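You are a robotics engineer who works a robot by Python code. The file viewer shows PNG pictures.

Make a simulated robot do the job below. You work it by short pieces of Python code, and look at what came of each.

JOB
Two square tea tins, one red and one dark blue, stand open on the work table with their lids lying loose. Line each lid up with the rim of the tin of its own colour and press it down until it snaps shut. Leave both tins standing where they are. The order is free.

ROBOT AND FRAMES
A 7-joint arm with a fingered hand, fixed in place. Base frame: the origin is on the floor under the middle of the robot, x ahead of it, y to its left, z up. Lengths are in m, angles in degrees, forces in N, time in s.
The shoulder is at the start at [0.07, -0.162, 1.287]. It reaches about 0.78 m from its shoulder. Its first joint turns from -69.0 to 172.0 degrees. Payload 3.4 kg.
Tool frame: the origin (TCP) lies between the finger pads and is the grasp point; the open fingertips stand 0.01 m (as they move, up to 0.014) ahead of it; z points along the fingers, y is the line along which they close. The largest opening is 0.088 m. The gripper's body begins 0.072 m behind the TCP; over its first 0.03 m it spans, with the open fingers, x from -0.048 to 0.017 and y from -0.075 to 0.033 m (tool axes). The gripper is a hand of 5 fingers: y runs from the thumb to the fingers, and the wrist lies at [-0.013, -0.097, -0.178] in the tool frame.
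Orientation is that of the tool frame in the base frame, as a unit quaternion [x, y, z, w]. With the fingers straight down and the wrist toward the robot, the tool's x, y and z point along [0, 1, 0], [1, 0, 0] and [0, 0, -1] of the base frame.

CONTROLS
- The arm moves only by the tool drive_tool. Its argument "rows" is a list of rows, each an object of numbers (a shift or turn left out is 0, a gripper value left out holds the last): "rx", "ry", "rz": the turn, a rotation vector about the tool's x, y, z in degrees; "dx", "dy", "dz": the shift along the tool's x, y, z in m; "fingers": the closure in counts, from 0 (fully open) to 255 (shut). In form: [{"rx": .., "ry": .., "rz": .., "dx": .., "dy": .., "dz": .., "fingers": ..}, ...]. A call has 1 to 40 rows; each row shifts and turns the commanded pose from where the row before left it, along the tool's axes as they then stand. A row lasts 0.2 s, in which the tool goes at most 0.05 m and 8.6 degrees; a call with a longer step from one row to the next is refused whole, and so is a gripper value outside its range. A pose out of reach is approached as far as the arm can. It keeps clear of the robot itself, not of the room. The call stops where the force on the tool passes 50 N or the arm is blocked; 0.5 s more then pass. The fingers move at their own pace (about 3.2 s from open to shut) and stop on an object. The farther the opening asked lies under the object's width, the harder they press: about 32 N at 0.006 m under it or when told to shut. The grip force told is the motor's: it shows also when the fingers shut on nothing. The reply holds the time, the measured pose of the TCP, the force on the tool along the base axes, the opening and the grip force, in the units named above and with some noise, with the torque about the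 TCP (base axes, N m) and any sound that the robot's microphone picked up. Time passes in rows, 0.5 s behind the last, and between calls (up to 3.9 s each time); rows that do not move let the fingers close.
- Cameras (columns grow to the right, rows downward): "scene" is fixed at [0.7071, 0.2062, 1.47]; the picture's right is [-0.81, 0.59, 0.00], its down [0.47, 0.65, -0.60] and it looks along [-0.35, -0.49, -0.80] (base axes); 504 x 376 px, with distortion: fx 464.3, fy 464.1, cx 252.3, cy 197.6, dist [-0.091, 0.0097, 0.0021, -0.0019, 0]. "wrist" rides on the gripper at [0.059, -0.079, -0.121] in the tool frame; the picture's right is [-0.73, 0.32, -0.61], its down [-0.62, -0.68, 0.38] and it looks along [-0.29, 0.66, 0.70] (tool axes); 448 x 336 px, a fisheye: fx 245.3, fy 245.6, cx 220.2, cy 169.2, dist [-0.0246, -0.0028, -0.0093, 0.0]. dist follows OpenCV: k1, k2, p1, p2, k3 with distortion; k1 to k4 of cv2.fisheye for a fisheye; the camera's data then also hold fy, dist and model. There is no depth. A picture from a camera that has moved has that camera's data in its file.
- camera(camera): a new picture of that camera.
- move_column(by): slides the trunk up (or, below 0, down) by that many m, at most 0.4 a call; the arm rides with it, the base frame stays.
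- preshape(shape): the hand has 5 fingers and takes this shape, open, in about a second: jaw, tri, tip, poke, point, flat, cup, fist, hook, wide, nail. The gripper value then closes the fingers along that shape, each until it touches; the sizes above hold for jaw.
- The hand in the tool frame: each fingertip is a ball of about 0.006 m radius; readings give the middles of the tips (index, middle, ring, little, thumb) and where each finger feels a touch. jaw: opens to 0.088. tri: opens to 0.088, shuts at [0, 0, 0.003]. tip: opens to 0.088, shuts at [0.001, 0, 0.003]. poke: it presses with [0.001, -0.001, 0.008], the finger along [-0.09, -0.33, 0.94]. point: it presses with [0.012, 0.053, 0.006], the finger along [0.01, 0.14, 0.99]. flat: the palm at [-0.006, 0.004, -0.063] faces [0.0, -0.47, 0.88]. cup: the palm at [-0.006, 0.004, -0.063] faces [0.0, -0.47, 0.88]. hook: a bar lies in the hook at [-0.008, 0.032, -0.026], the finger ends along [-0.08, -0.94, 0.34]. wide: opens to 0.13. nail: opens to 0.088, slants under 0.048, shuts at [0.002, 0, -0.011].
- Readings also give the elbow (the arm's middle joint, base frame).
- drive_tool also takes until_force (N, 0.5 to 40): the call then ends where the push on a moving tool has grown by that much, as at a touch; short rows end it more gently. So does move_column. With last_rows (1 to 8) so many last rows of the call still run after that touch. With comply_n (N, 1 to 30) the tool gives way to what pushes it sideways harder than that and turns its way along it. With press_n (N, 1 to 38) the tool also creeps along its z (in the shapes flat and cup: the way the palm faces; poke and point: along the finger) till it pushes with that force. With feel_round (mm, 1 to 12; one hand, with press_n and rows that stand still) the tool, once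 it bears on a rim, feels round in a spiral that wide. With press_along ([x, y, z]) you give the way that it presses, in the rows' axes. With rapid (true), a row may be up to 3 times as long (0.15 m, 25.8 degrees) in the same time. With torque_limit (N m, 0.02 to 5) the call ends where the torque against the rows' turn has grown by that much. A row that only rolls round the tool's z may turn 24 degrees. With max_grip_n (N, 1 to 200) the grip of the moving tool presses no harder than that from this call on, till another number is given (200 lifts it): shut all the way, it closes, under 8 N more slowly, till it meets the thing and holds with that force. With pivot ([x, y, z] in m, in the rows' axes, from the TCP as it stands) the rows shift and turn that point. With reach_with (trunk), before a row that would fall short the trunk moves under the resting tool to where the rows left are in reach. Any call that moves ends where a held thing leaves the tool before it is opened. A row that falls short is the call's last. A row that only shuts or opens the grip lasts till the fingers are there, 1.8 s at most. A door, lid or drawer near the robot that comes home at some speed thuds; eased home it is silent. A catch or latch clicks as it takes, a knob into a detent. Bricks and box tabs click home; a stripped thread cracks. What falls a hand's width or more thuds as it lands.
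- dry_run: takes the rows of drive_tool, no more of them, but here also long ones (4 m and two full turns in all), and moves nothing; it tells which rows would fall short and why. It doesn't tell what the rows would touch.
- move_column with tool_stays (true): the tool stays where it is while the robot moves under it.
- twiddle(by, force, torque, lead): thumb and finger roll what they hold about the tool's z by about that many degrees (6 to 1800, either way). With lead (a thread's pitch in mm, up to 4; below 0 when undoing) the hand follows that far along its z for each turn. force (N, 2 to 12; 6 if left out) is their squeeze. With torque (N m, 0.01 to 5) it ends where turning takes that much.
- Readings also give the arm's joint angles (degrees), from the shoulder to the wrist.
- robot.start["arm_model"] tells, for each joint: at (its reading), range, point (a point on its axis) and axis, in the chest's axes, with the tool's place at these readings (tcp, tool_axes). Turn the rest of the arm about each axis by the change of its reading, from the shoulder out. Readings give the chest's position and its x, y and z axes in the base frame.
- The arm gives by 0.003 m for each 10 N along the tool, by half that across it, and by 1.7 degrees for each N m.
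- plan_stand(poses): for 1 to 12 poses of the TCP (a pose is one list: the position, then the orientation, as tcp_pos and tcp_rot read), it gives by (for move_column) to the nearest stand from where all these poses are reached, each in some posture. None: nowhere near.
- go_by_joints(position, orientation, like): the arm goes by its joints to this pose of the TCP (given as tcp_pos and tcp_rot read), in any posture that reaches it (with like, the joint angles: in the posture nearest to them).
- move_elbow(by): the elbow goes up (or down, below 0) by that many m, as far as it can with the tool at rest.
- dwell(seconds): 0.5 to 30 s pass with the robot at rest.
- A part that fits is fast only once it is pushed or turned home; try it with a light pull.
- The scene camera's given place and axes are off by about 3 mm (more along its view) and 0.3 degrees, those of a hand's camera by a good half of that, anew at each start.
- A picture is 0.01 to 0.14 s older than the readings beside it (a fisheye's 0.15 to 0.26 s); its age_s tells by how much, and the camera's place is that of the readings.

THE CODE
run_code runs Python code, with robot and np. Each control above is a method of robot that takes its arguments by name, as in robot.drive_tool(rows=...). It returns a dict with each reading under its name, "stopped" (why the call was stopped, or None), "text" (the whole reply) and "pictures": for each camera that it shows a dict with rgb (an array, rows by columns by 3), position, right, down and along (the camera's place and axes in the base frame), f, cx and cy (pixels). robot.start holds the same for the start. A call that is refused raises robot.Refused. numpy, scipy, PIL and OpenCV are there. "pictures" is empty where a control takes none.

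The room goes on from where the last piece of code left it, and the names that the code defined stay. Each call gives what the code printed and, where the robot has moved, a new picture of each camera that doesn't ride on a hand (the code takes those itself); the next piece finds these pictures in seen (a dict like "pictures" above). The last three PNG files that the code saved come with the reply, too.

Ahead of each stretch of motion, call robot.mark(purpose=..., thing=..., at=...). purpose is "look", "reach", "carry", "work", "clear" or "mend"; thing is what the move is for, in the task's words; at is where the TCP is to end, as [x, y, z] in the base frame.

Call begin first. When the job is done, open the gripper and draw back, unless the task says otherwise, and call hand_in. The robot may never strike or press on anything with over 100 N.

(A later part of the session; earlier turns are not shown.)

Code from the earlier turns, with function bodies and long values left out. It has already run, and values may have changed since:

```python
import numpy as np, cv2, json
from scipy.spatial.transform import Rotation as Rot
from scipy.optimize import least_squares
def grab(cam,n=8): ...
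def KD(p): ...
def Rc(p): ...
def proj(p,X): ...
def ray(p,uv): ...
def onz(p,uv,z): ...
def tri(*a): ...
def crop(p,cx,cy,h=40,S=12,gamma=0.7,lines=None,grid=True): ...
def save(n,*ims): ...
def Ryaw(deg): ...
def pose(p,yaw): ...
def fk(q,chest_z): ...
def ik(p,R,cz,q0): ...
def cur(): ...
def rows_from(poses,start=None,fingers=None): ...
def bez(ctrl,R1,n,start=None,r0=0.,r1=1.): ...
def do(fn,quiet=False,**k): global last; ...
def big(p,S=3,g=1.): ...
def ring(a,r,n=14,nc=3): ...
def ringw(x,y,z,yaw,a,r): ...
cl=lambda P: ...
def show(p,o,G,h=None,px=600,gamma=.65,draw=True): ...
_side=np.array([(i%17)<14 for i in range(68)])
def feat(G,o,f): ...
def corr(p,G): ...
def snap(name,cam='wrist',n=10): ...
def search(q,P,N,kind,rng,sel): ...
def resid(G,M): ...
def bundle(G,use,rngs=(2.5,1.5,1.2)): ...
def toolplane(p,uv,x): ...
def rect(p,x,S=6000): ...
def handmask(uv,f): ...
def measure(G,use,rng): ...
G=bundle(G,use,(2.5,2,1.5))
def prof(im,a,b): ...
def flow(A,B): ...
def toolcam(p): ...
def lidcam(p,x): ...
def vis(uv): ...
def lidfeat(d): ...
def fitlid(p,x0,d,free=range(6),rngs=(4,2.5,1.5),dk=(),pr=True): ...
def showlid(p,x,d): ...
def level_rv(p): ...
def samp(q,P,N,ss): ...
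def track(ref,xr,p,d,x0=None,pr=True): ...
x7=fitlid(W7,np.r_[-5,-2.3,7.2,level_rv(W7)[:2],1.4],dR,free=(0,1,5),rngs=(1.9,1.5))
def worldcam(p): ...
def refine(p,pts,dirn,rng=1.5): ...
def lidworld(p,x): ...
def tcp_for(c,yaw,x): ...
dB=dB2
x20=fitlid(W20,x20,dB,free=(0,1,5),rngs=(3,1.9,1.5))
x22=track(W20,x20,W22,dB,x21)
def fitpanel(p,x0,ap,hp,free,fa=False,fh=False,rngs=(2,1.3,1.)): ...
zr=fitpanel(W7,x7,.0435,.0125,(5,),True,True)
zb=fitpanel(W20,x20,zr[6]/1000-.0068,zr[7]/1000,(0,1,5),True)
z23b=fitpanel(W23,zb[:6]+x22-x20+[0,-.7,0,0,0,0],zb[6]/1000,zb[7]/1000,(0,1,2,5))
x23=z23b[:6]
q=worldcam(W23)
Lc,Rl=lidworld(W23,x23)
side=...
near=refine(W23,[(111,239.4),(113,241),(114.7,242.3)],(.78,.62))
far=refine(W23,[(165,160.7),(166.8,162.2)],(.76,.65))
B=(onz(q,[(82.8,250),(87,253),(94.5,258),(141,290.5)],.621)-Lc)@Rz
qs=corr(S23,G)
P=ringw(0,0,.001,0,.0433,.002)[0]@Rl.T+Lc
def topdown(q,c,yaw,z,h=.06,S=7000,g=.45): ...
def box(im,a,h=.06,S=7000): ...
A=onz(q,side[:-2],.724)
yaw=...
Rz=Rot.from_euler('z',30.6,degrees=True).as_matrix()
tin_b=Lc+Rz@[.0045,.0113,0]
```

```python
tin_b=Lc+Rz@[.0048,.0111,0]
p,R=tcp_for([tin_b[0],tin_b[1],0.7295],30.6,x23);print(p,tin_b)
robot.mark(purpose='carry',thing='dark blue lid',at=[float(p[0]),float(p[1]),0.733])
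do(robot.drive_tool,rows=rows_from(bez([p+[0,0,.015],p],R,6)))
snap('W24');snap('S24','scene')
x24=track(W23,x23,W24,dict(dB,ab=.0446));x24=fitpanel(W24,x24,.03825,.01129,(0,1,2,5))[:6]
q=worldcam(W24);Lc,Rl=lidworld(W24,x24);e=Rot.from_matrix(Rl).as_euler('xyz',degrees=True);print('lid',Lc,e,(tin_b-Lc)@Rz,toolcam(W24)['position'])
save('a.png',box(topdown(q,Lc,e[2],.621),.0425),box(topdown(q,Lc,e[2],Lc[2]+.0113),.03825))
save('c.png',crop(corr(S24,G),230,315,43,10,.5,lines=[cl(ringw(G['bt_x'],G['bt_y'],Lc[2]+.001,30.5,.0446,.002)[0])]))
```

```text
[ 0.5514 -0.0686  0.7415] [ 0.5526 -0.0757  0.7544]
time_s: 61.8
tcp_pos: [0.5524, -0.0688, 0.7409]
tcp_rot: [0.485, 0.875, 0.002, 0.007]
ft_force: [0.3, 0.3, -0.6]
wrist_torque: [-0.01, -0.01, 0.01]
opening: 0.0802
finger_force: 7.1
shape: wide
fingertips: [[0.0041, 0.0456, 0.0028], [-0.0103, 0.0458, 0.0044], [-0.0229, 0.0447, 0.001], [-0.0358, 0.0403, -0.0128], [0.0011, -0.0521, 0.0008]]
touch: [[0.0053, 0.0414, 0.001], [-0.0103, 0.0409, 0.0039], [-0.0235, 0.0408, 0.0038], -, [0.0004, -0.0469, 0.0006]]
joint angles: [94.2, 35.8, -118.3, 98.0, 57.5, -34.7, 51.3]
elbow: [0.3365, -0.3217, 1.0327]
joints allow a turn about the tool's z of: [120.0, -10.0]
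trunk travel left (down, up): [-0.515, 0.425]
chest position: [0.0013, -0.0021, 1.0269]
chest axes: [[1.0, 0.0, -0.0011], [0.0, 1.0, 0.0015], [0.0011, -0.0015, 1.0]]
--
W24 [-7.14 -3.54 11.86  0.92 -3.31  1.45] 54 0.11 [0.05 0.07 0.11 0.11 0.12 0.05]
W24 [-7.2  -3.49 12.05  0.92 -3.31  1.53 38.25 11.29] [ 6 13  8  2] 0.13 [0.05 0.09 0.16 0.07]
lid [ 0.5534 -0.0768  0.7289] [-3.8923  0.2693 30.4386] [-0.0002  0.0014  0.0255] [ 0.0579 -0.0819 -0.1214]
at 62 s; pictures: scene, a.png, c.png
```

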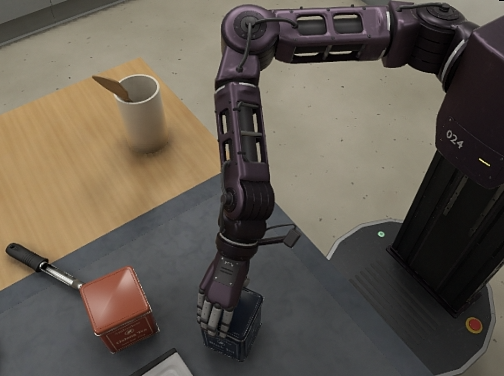

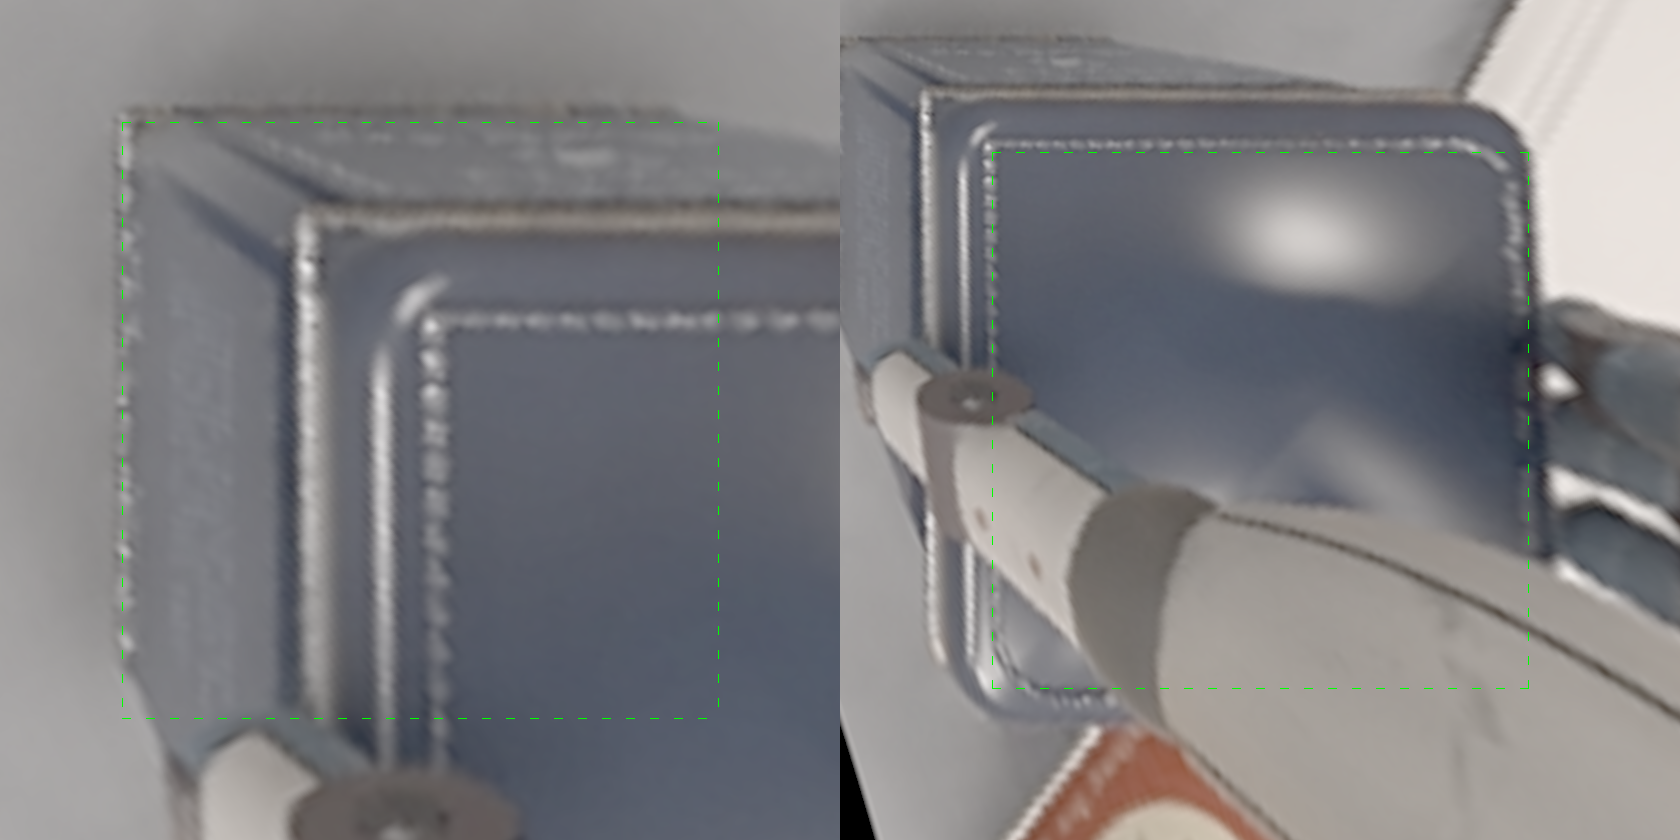

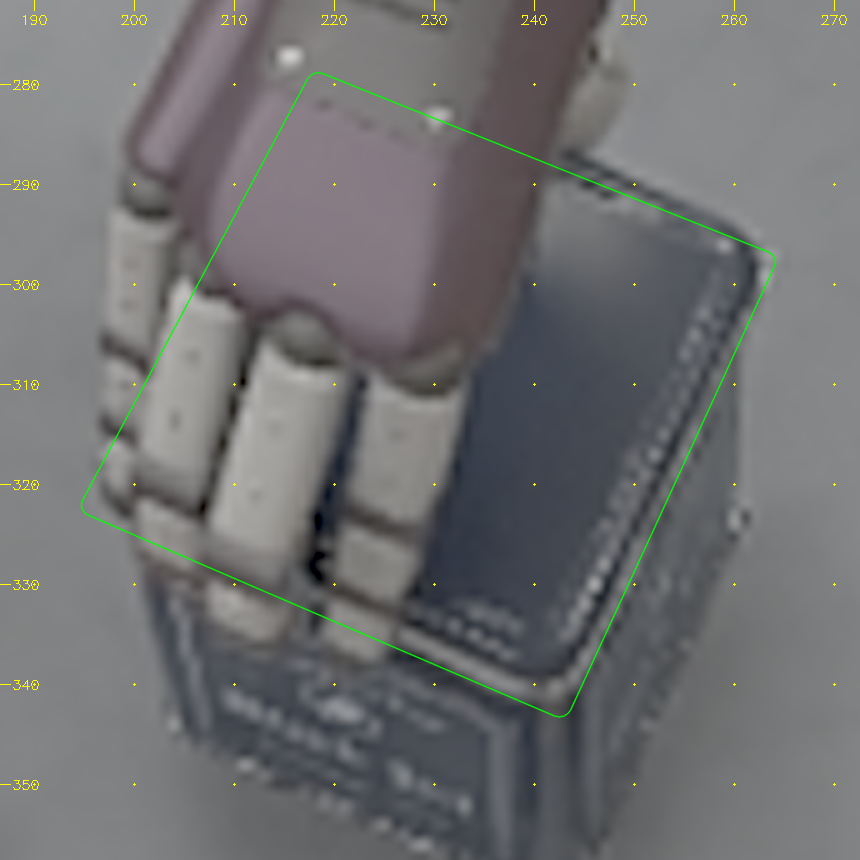

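```python
snap('W25');snap('S25','scene')
x25=track(W24,x24,W25,dict(dB,ab=.0446));fitpanel(W25,x25,.03825,.01129,range(6))
def lidview(q,Lc,Rl):
    q=dict(q);q['position']=Rl.T@(q['position']-Lc)
    for k in('right','down','along'): q[k]=Rl.T@q[k]
    return q
L23,R23=lidworld(W23,x23)
save('a.png',box(topdown(lidview(corr(S23,G),L23,R23),[0,0],0,.0113),.03825),box(topdown(lidview(corr(S24,G),Lc,Rl),[0,0],0,.0113),.03825))
save('b.png',box(topdown(lidview(corr(S23,G),L23,R23),[0,0],0,.001),.0446),box(topdown(lidview(corr(S24,G),Lc,Rl),[0,0],0,.001),.0446))
save('c.png',box(topdown(corr(S19,G),tin_b,30.6,.724),.0411),box(topdown(corr(S24,G),tin_b,30.6,.724),.0411))
```

```text
W25 [-7.17 -3.55 11.99  1.01 -3.21  1.54] 71 0.0 [0.03 0.04 0.05 0.06 0.07 0.03]
W25 [-6.97 -4.02 11.38  1.71 -3.09  1.58 38.25 11.29] [ 6 13  8  2] 0.11 [0.14 0.17 0.21 0.2  0.3  0.08]
at 62 s; pictures: a.png, b.png, c.png
```

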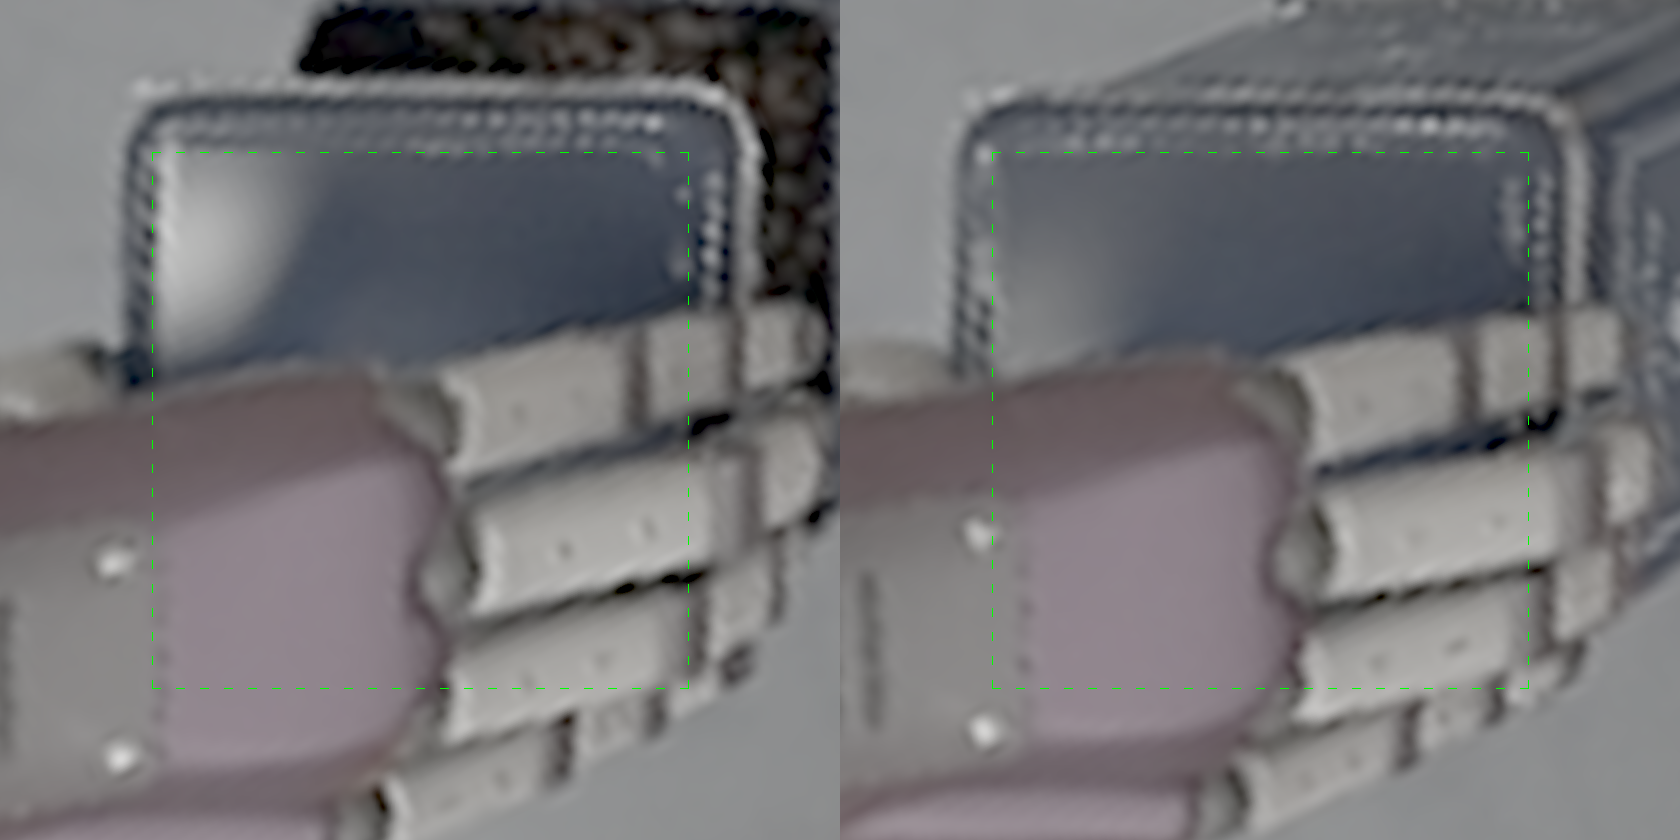

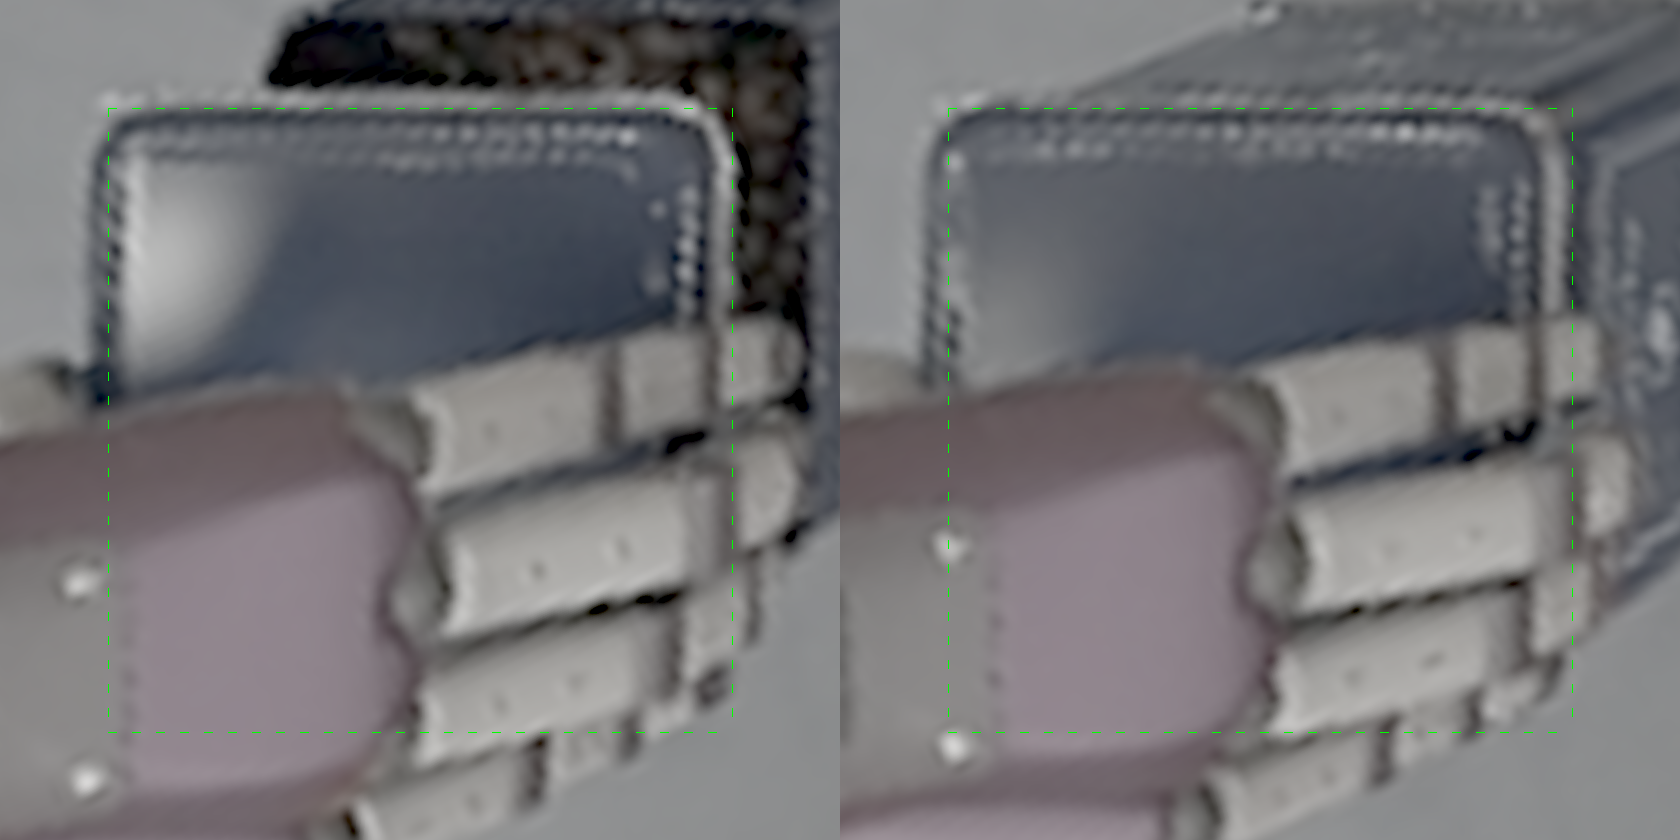

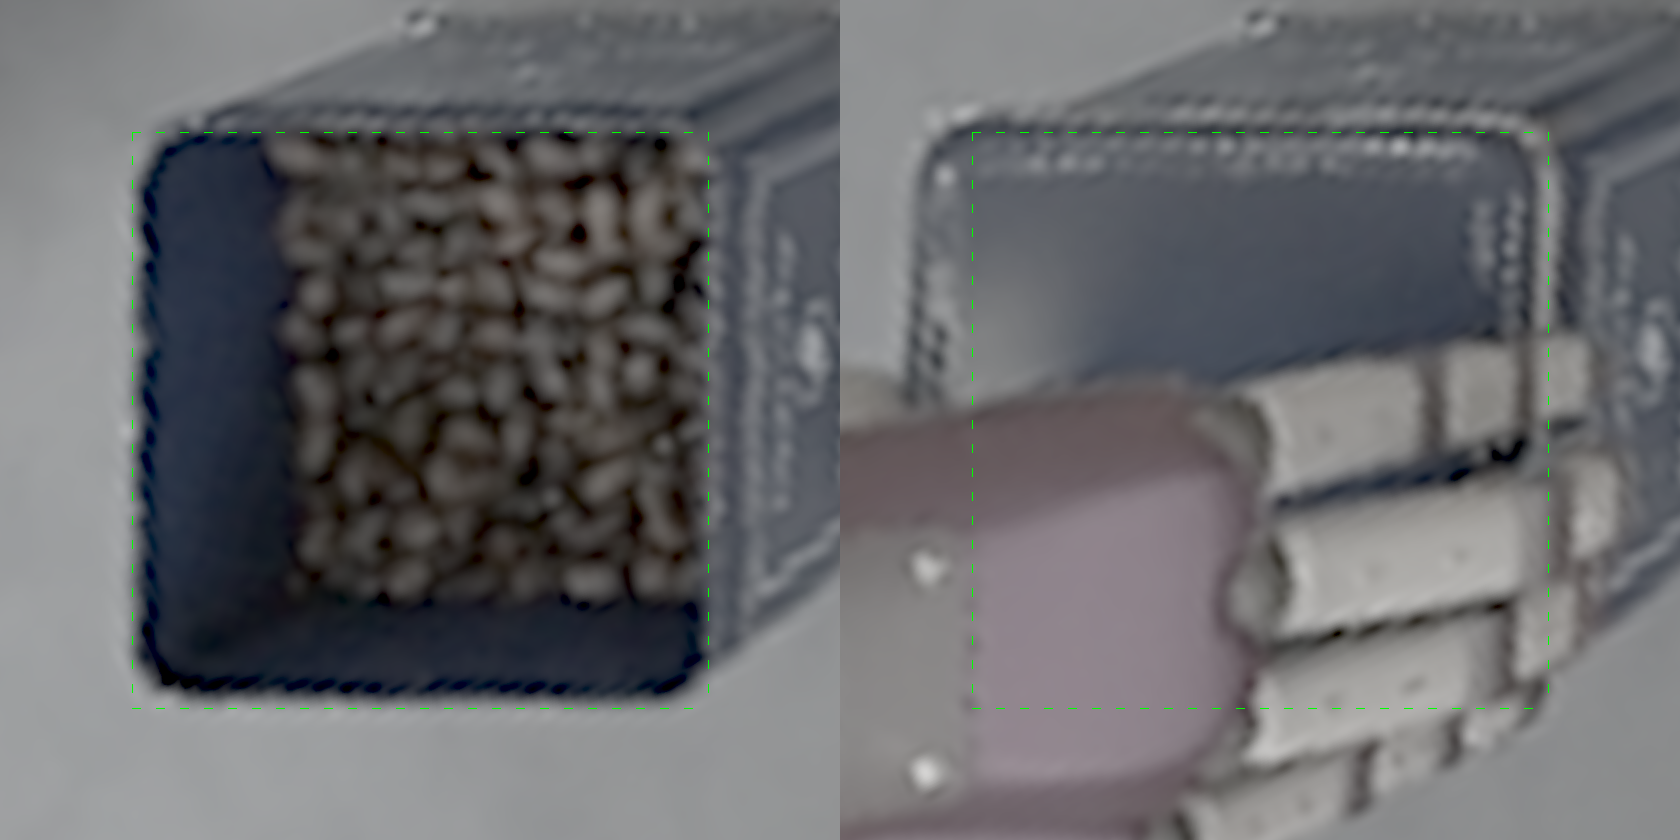

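```python
xx=x24.copy();xx[3]=1.1
c=Lc+Rz@[.0006,.0014,-.0015]
p,R=tcp_for(c,30.6,xx);print(p,cur()[0])
rows=rows_from(bez([p],R,4)+[(p-[0,0,.0012*k],R) for k in range(1,11)])
do(robot.drive_tool,rows=rows,until_force=3.0)
snap('W26');snap('S26','scene')
x26=track(W24,x24,W26,dict(dB,ab=.0446));fitpanel(W26,x26,.03825,.01129,range(6))
q=worldcam(W26);Lc,Rl=lidworld(W26,x26);e=Rot.from_matrix(Rl).as_euler('xyz',degrees=True);print('lid',Lc,e,(tin_b-Lc)@Rz,toolcam(W26)['position'])
save('a.png',box(topdown(q,Lc,e[2],.621),.0425),box(topdown(corr(S26,G),tin_b,30.6,Lc[2]+.001),.0446))
```

```text
[ 0.5525 -0.0681  0.7399] [ 0.5524 -0.0688  0.7409]
time_s: 64.9
tcp_pos: [0.5518, -0.0678, 0.729]
tcp_rot: [0.484, 0.874, 0.024, -0.022]
ft_force: [-0.3, 0.7, 1.0]
wrist_torque: [0.0, -0.04, 0.0]
opening: 0.0811
finger_force: 6.3
shape: wide
fingertips: [[0.0049, 0.0463, 0.0032], [-0.0085, 0.046, 0.004], [-0.0238, 0.0451, -0.0004], [-0.0358, 0.0403, -0.0128], [0.0002, -0.0517, 0.0007]]
touch: [[0.0051, 0.0409, 0.0007], [-0.0085, 0.0423, 0.0035], [-0.0241, 0.0407, 0.0023], -, [-0.0003, -0.0468, -0.0006]]
joint angles: [92.0, 36.4, -118.1, 95.5, 60.8, -30.0, 48.5]
elbow: [0.3333, -0.326, 1.021]
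joints allow a turn about the tool's z of: [130.0, -10.0]
trunk travel left (down, up): [-0.515, 0.425]
chest position: [0.0012, -0.0021, 1.0269]
chest axes: [[1.0, 0.0, -0.001], [0.0, 1.0, 0.0015], [0.001, -0.0015, 1.0]]
--
W26 [-7.2  -3.05 12.41  0.83 -2.89  1.02] 60 0.12 [0.05 0.06 0.08 0.1  0.15 0.05]
W26 [-6.85 -3.7  11.6   1.8  -2.68  1.07 38.25 11.29] [ 5 14  6  2] 0.14 [0.23 0.35 0.35 0.36 0.5  0.11]
lid [ 0.5528 -0.0747  0.7161] [ 0.6639 -0.32   31.0202] [-0.0007 -0.0007  0.0383] [ 0.0575 -0.0806 -0.1218]
at 65 s; pictures: scene, a.png
```

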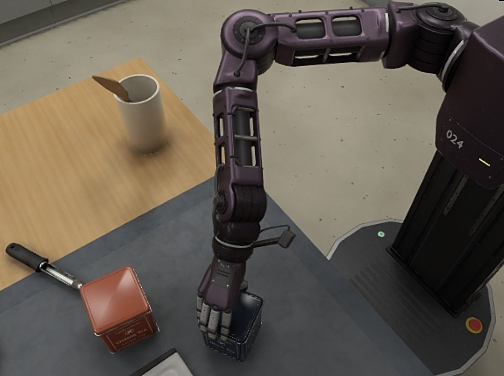

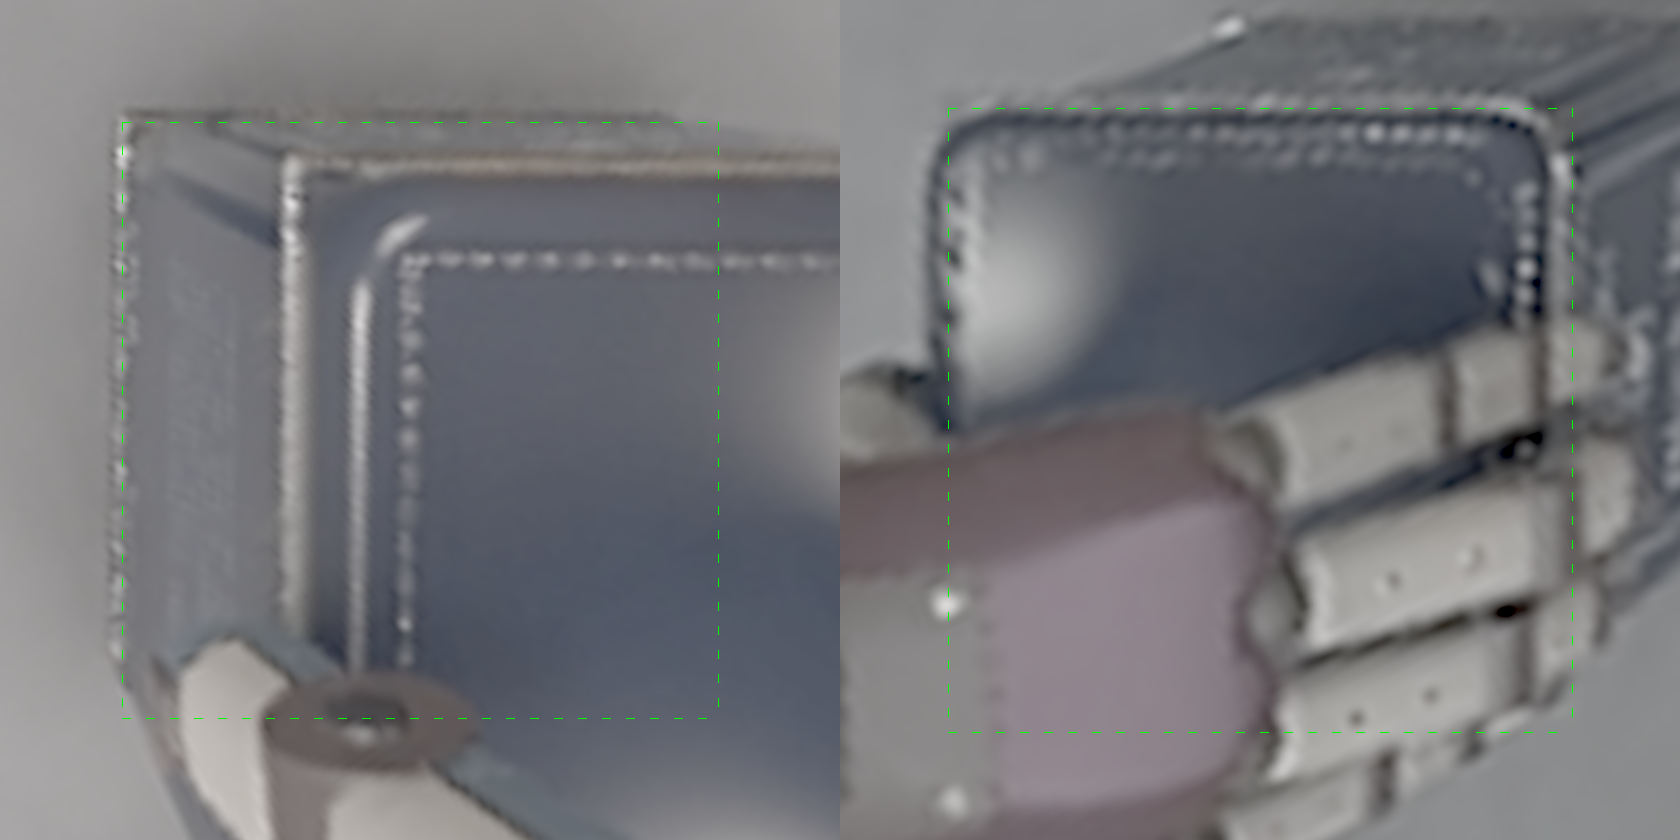

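```python
p,R=cur()
robot.mark(purpose='work',thing='dark blue lid',at=[float(p[0]),float(p[1]),0.726])
do(robot.drive_tool,rows=rows_from([(p-[0,0,.0013*k],R) for k in range(1,8)])+[dict()]*2,max_grip_n=20)
def look(n,prev):
    W=snap('W%d'%n,n=6);S=snap('S%d'%n,'scene',n=6)
    x=track(W24,x24,W,dict(dB,ab=.0446),prev)
    Lc,Rl=lidworld(W,x);e=Rot.from_matrix(Rl).as_euler('xyz',degrees=True);print('lid',Lc,e,toolcam(W)['position'])
    save('a.png',crop(W,170,222,90,5,.45),crop(S,232,318,45,10,.5));return x
x27=look(27,x26)
```

```text
time_s: 66.8
tcp_pos: [0.5505, -0.0674, 0.7276]
tcp_rot: [0.485, 0.874, 0.025, -0.02]
ft_force: [0.9, -2.1, 14.5]
mean force: [0.73, -2.53, 14.51]
wrist_torque: [-0.06, 0.07, 0.0]
opening: 0.0843
finger_force: 19.8
shape: wide
fingertips: [[0.004, 0.0451, 0.0035], [-0.0098, 0.045, 0.0045], [-0.0245, 0.0441, 0.0002], [-0.0358, 0.0403, -0.0128], [0.0001, -0.0509, 0.0012]]
touch: [[0.0051, 0.0407, 0.0019], [-0.0095, 0.041, 0.0043], [-0.0243, 0.0413, 0.0013], -, [0.0004, -0.0466, -0.0011]]
joint angles: [91.4, 36.2, -117.8, 94.9, 60.4, -29.8, 48.5]
elbow: [0.3345, -0.3231, 1.0192]
joints allow a turn about the tool's z of: [130.0, -10.0]
trunk travel left (down, up): [-0.515, 0.425]
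chest position: [-0.0015, -0.0017, 1.0264]
chest axes: [[1.0, -0.0001, 0.0008], [0.0001, 1.0, 0.0017], [-0.0009, -0.0017, 1.0]]
heard: snap
--
W27 [-7.81 -3.41 11.88  0.49 -3.37  1.32] 62 0.1 [0.05 0.06 0.07 0.09 0.13 0.05]
lid [ 0.5516 -0.0751  0.7152] [ 0.0545 -0.8659 30.5993] [ 0.0568 -0.0798 -0.1207]
at 67 s; pictures: scene, a.png
```

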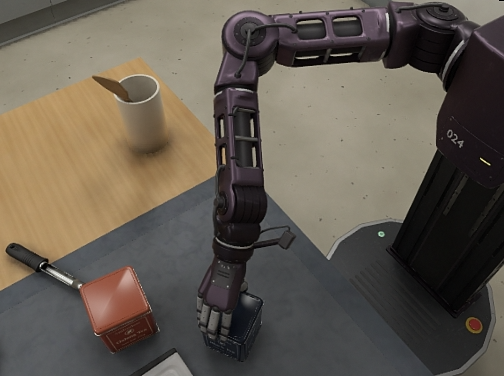

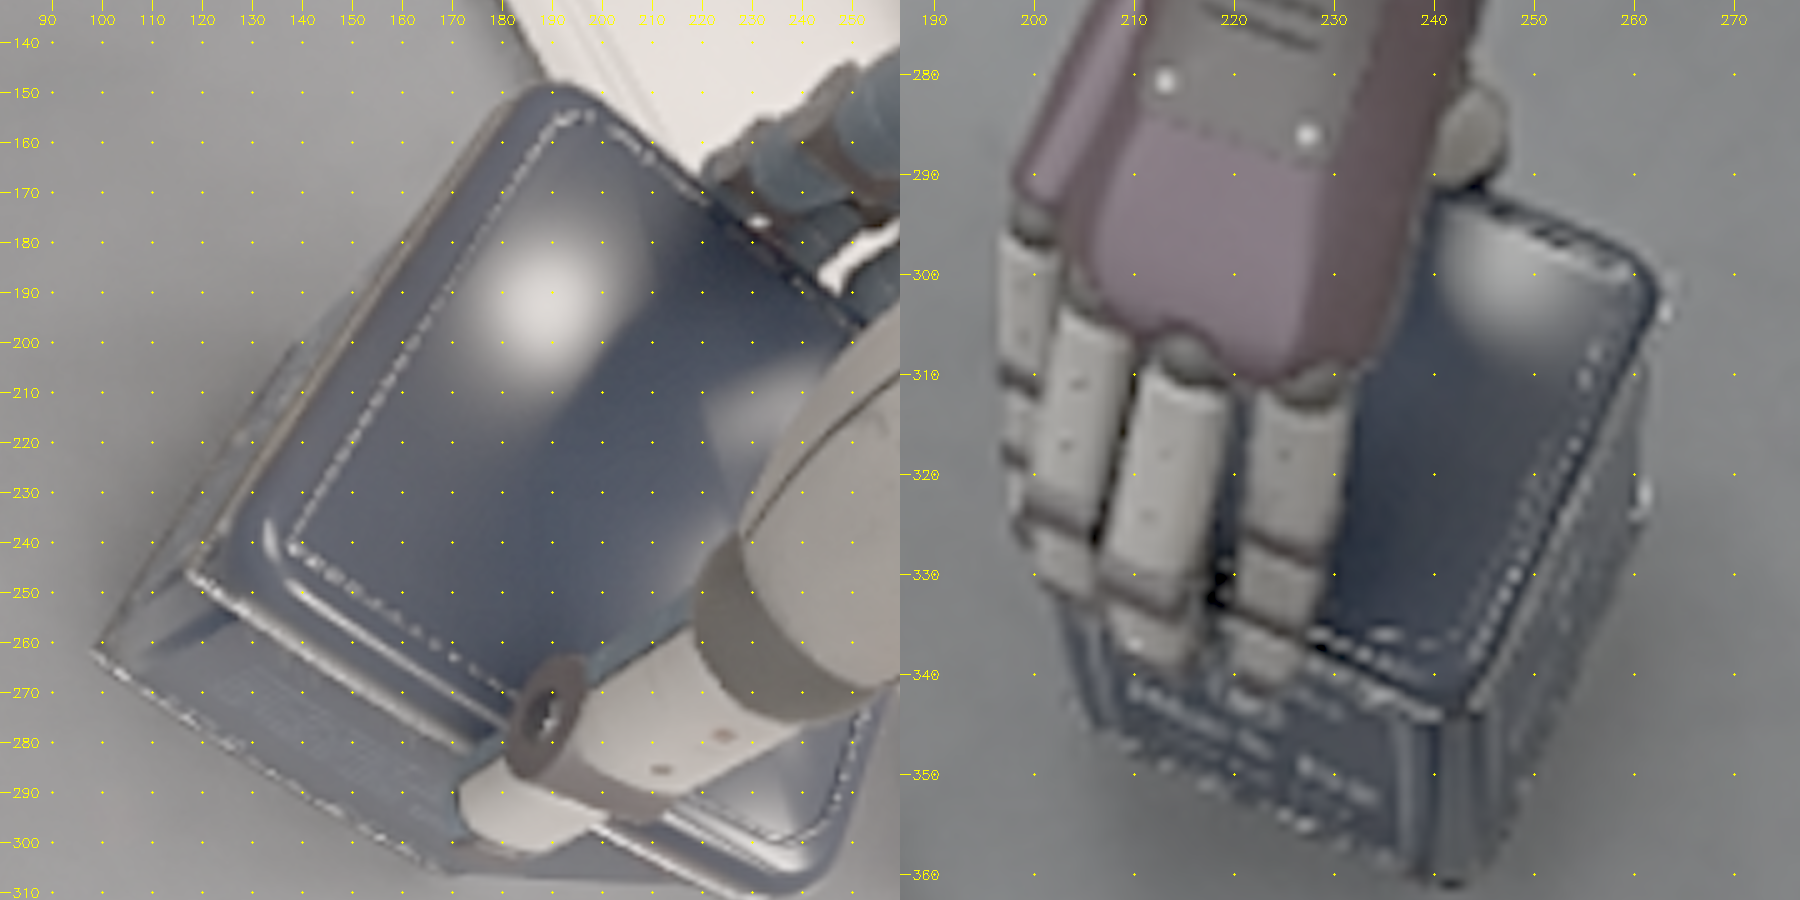

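```python
p,R=cur()
do(robot.drive_tool,rows=rows_from([(p+[0,0,z],R) for z in(.0025,.005,.007,.0085,.0095)])+[dict()]*3,max_grip_n=8)
x28=look(28,x27)
```

```text
time_s: 68.5
tcp_pos: [0.5515, -0.0689, 0.7284]
tcp_rot: [0.484, 0.874, 0.022, -0.024]
ft_force: [0.6, 0.3, -0.4]
mean force: [0.39, -0.15, 0.32]
wrist_torque: [-0.04, 0.04, -0.01]
opening: 0.0837
finger_force: 7.7
shape: wide
fingertips: [[0.0042, 0.0463, 0.0031], [-0.0102, 0.0463, 0.004], [-0.0225, 0.0436, 0.0006], [-0.0358, 0.0403, -0.0128], [0.0013, -0.0508, 0.0012]]
touch: [[0.005, 0.0412, 0.002], [-0.0099, 0.0413, 0.0043], [-0.0228, 0.0404, 0.0004], -, [0.0009, -0.0464, 0.0]]
joint angles: [91.9, 36.4, -117.9, 95.2, 61.4, -30.1, 47.8]
elbow: [0.3359, -0.3255, 1.0209]
joints allow a turn about the tool's z of: [130.0, -10.0]
trunk travel left (down, up): [-0.515, 0.425]
chest position: [0.0006, -0.0019, 1.0272]
chest axes: [[1.0, 0.0, -0.0011], [0.0, 1.0, 0.0015], [0.0011, -0.0015, 1.0]]
--
W28 [-7.09 -3.29 13.42  0.2  -3.21  1.34] 59 0.11 [0.05 0.06 0.09 0.11 0.12 0.04]
lid [ 0.5522 -0.0758  0.7145] [ 0.4391 -0.6264 30.6825] [ 0.0583 -0.0795 -0.1214]
at 69 s; pictures: scene, a.png
```

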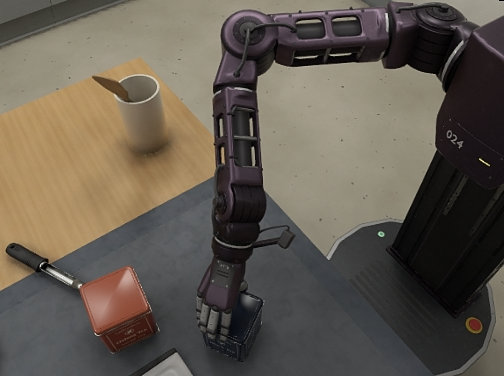

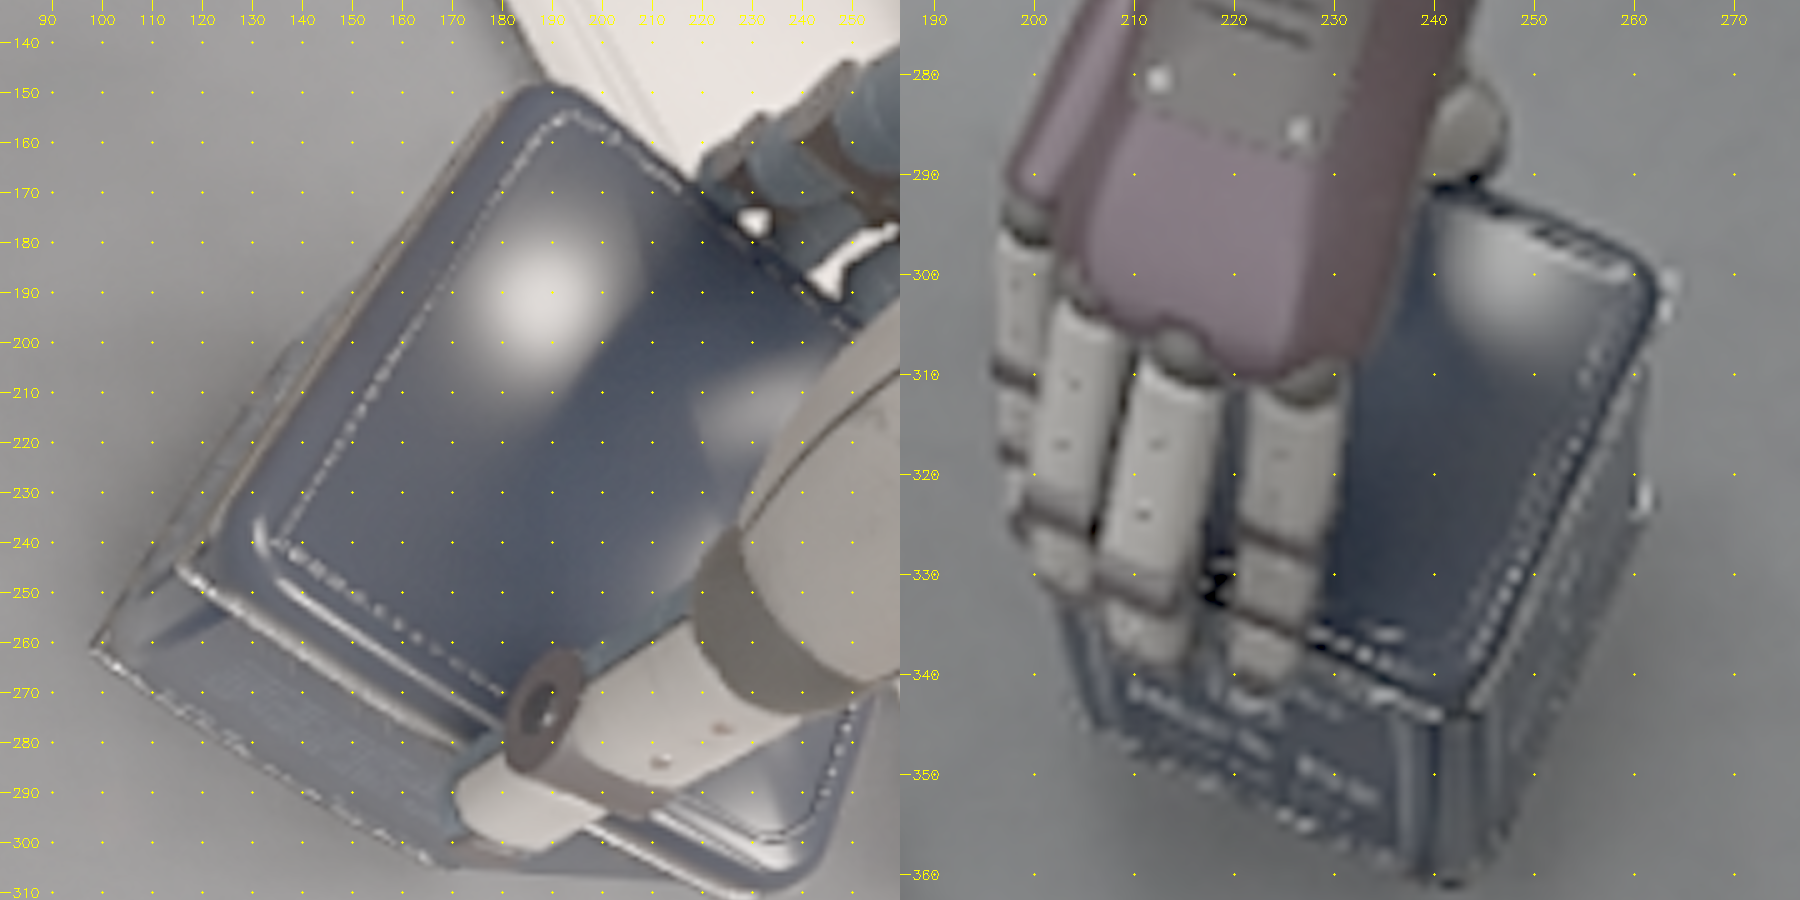

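```python
p,R=cur()
do(robot.drive_tool,rows=rows_from([(p+[0,0,z],R) for z in(.0007,.0014)])+[dict()]*3)
x29=look(29,x28)
```

```text
time_s: 69.7
tcp_pos: [0.5534, -0.069, 0.7303]
tcp_rot: [0.484, 0.875, 0.023, -0.022]
ft_force: [-0.3, -0.9, 0.3]
mean force: [-0.11, -0.64, -0.71]
wrist_torque: [-0.01, 0.03, 0.0]
opening: 0.0846
finger_force: 7.9
shape: wide
fingertips: [[0.0048, 0.0454, 0.0041], [-0.01, 0.0462, 0.0037], [-0.023, 0.0452, 0.0], [-0.0358, 0.0403, -0.0128], [0.0013, -0.0508, 0.0012]]
touch: [[0.0053, 0.0404, 0.0027], [-0.0086, 0.0423, 0.0057], [-0.023, 0.0399, 0.0019], -, [0.0015, -0.0462, 0.0021]]
joint angles: [92.1, 36.5, -117.8, 95.5, 61.4, -30.3, 47.9]
elbow: [0.334, -0.3282, 1.0245]
joints allow a turn about the tool's z of: [130.0, -10.0]
trunk travel left (down, up): [-0.515, 0.425]
chest position: [0.0005, -0.002, 1.0272]
chest axes: [[1.0, 0.0, -0.001], [0.0, 1.0, 0.0016], [0.001, -0.0016, 1.0]]
--
W29 [-7.1  -3.09 14.76  0.33 -3.24  1.37] 55 0.11 [0.06 0.07 0.09 0.11 0.15 0.06]
lid [ 0.5543 -0.0757  0.7151] [ 0.2629 -0.7146 30.7098] [ 0.0591 -0.0814 -0.1222]
at 70 s; pictures: scene, a.png
```

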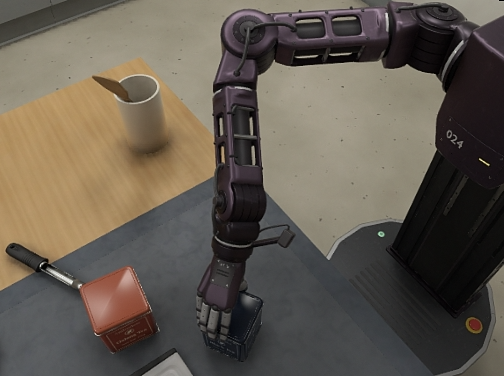

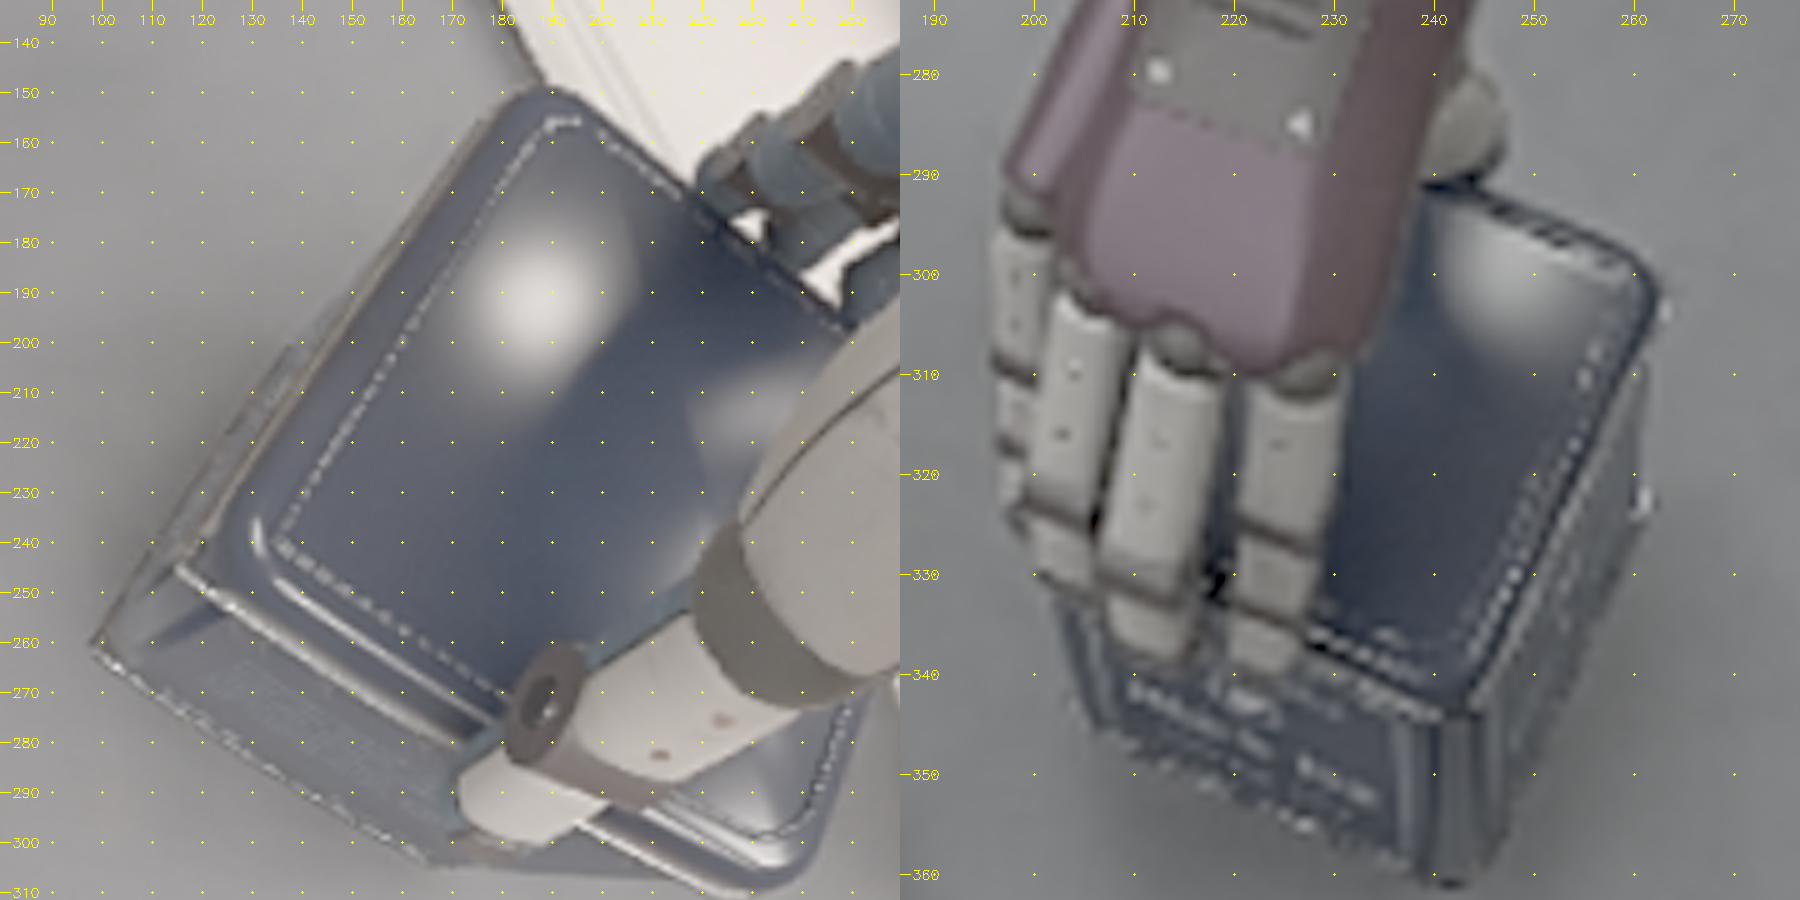

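```python
p,R=cur()
robot.mark(purpose='clear',thing='dark blue lid',at=[0.44,-0.16,0.85])
rows=[dict(fingers=45)]+rows_from(bez([p+[0,0,.09],[0.44,-0.16,0.85]],Ryaw(25),11,r0=.15),fingers=0)
t=robot.dry_run(rows=rows)['text'];print(t);assert 'every row' in t
do(robot.drive_tool,rows=rows)
snap('W30');snap('S30','scene')
save('a.png',big(W30))
save('b.png',crop(S30,120,310,48,9,.6),crop(S30,230,322,48,9,.5))
save('c.png',show(W30,'rt',G,px=800,draw=False),show(W30,'bt',G,px=800,draw=False,gamma=.5))
```

```text
every row is in reach
fingertips at the last pose, as now bent (base frame): [[0.477, -0.136, 0.846], [0.484, -0.149, 0.846], [0.489, -0.162, 0.85], [0.491, -0.175, 0.863], [0.392, -0.181, 0.849]]
time_s: 73.1
tcp_pos: [0.4383, -0.161, 0.8497]
tcp_rot: [0.538, 0.843, 0.003, -0.001]
ft_force: [-0.1, -0.2, 0.2]
wrist_torque: [0.01, -0.01, 0.03]
opening: 0.1287
finger_force: 0.1
shape: wide
fingertips: [[0.0041, 0.0701, -0.0122], [-0.0093, 0.0713, -0.0112], [-0.0237, 0.0709, -0.0149], [-0.0384, 0.0663, -0.0322], [-0.0006, -0.0709, -0.013]]
joint angles: [114.2, 64.4, -119.1, 131.3, 63.9, -51.3, 52.2]
elbow: [0.2166, -0.4308, 1.0793]
joints allow a turn about the tool's z of: [130.0, -130.0]
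trunk travel left (down, up): [-0.515, 0.425]
chest position: [0.0003, -0.0019, 1.0288]
chest axes: [[1.0, 0.0, -0.0004], [0.0, 1.0, 0.002], [0.0004, -0.002, 1.0]]
--
at 73 s; pictures: scene, a.png, b.png, c.png
```

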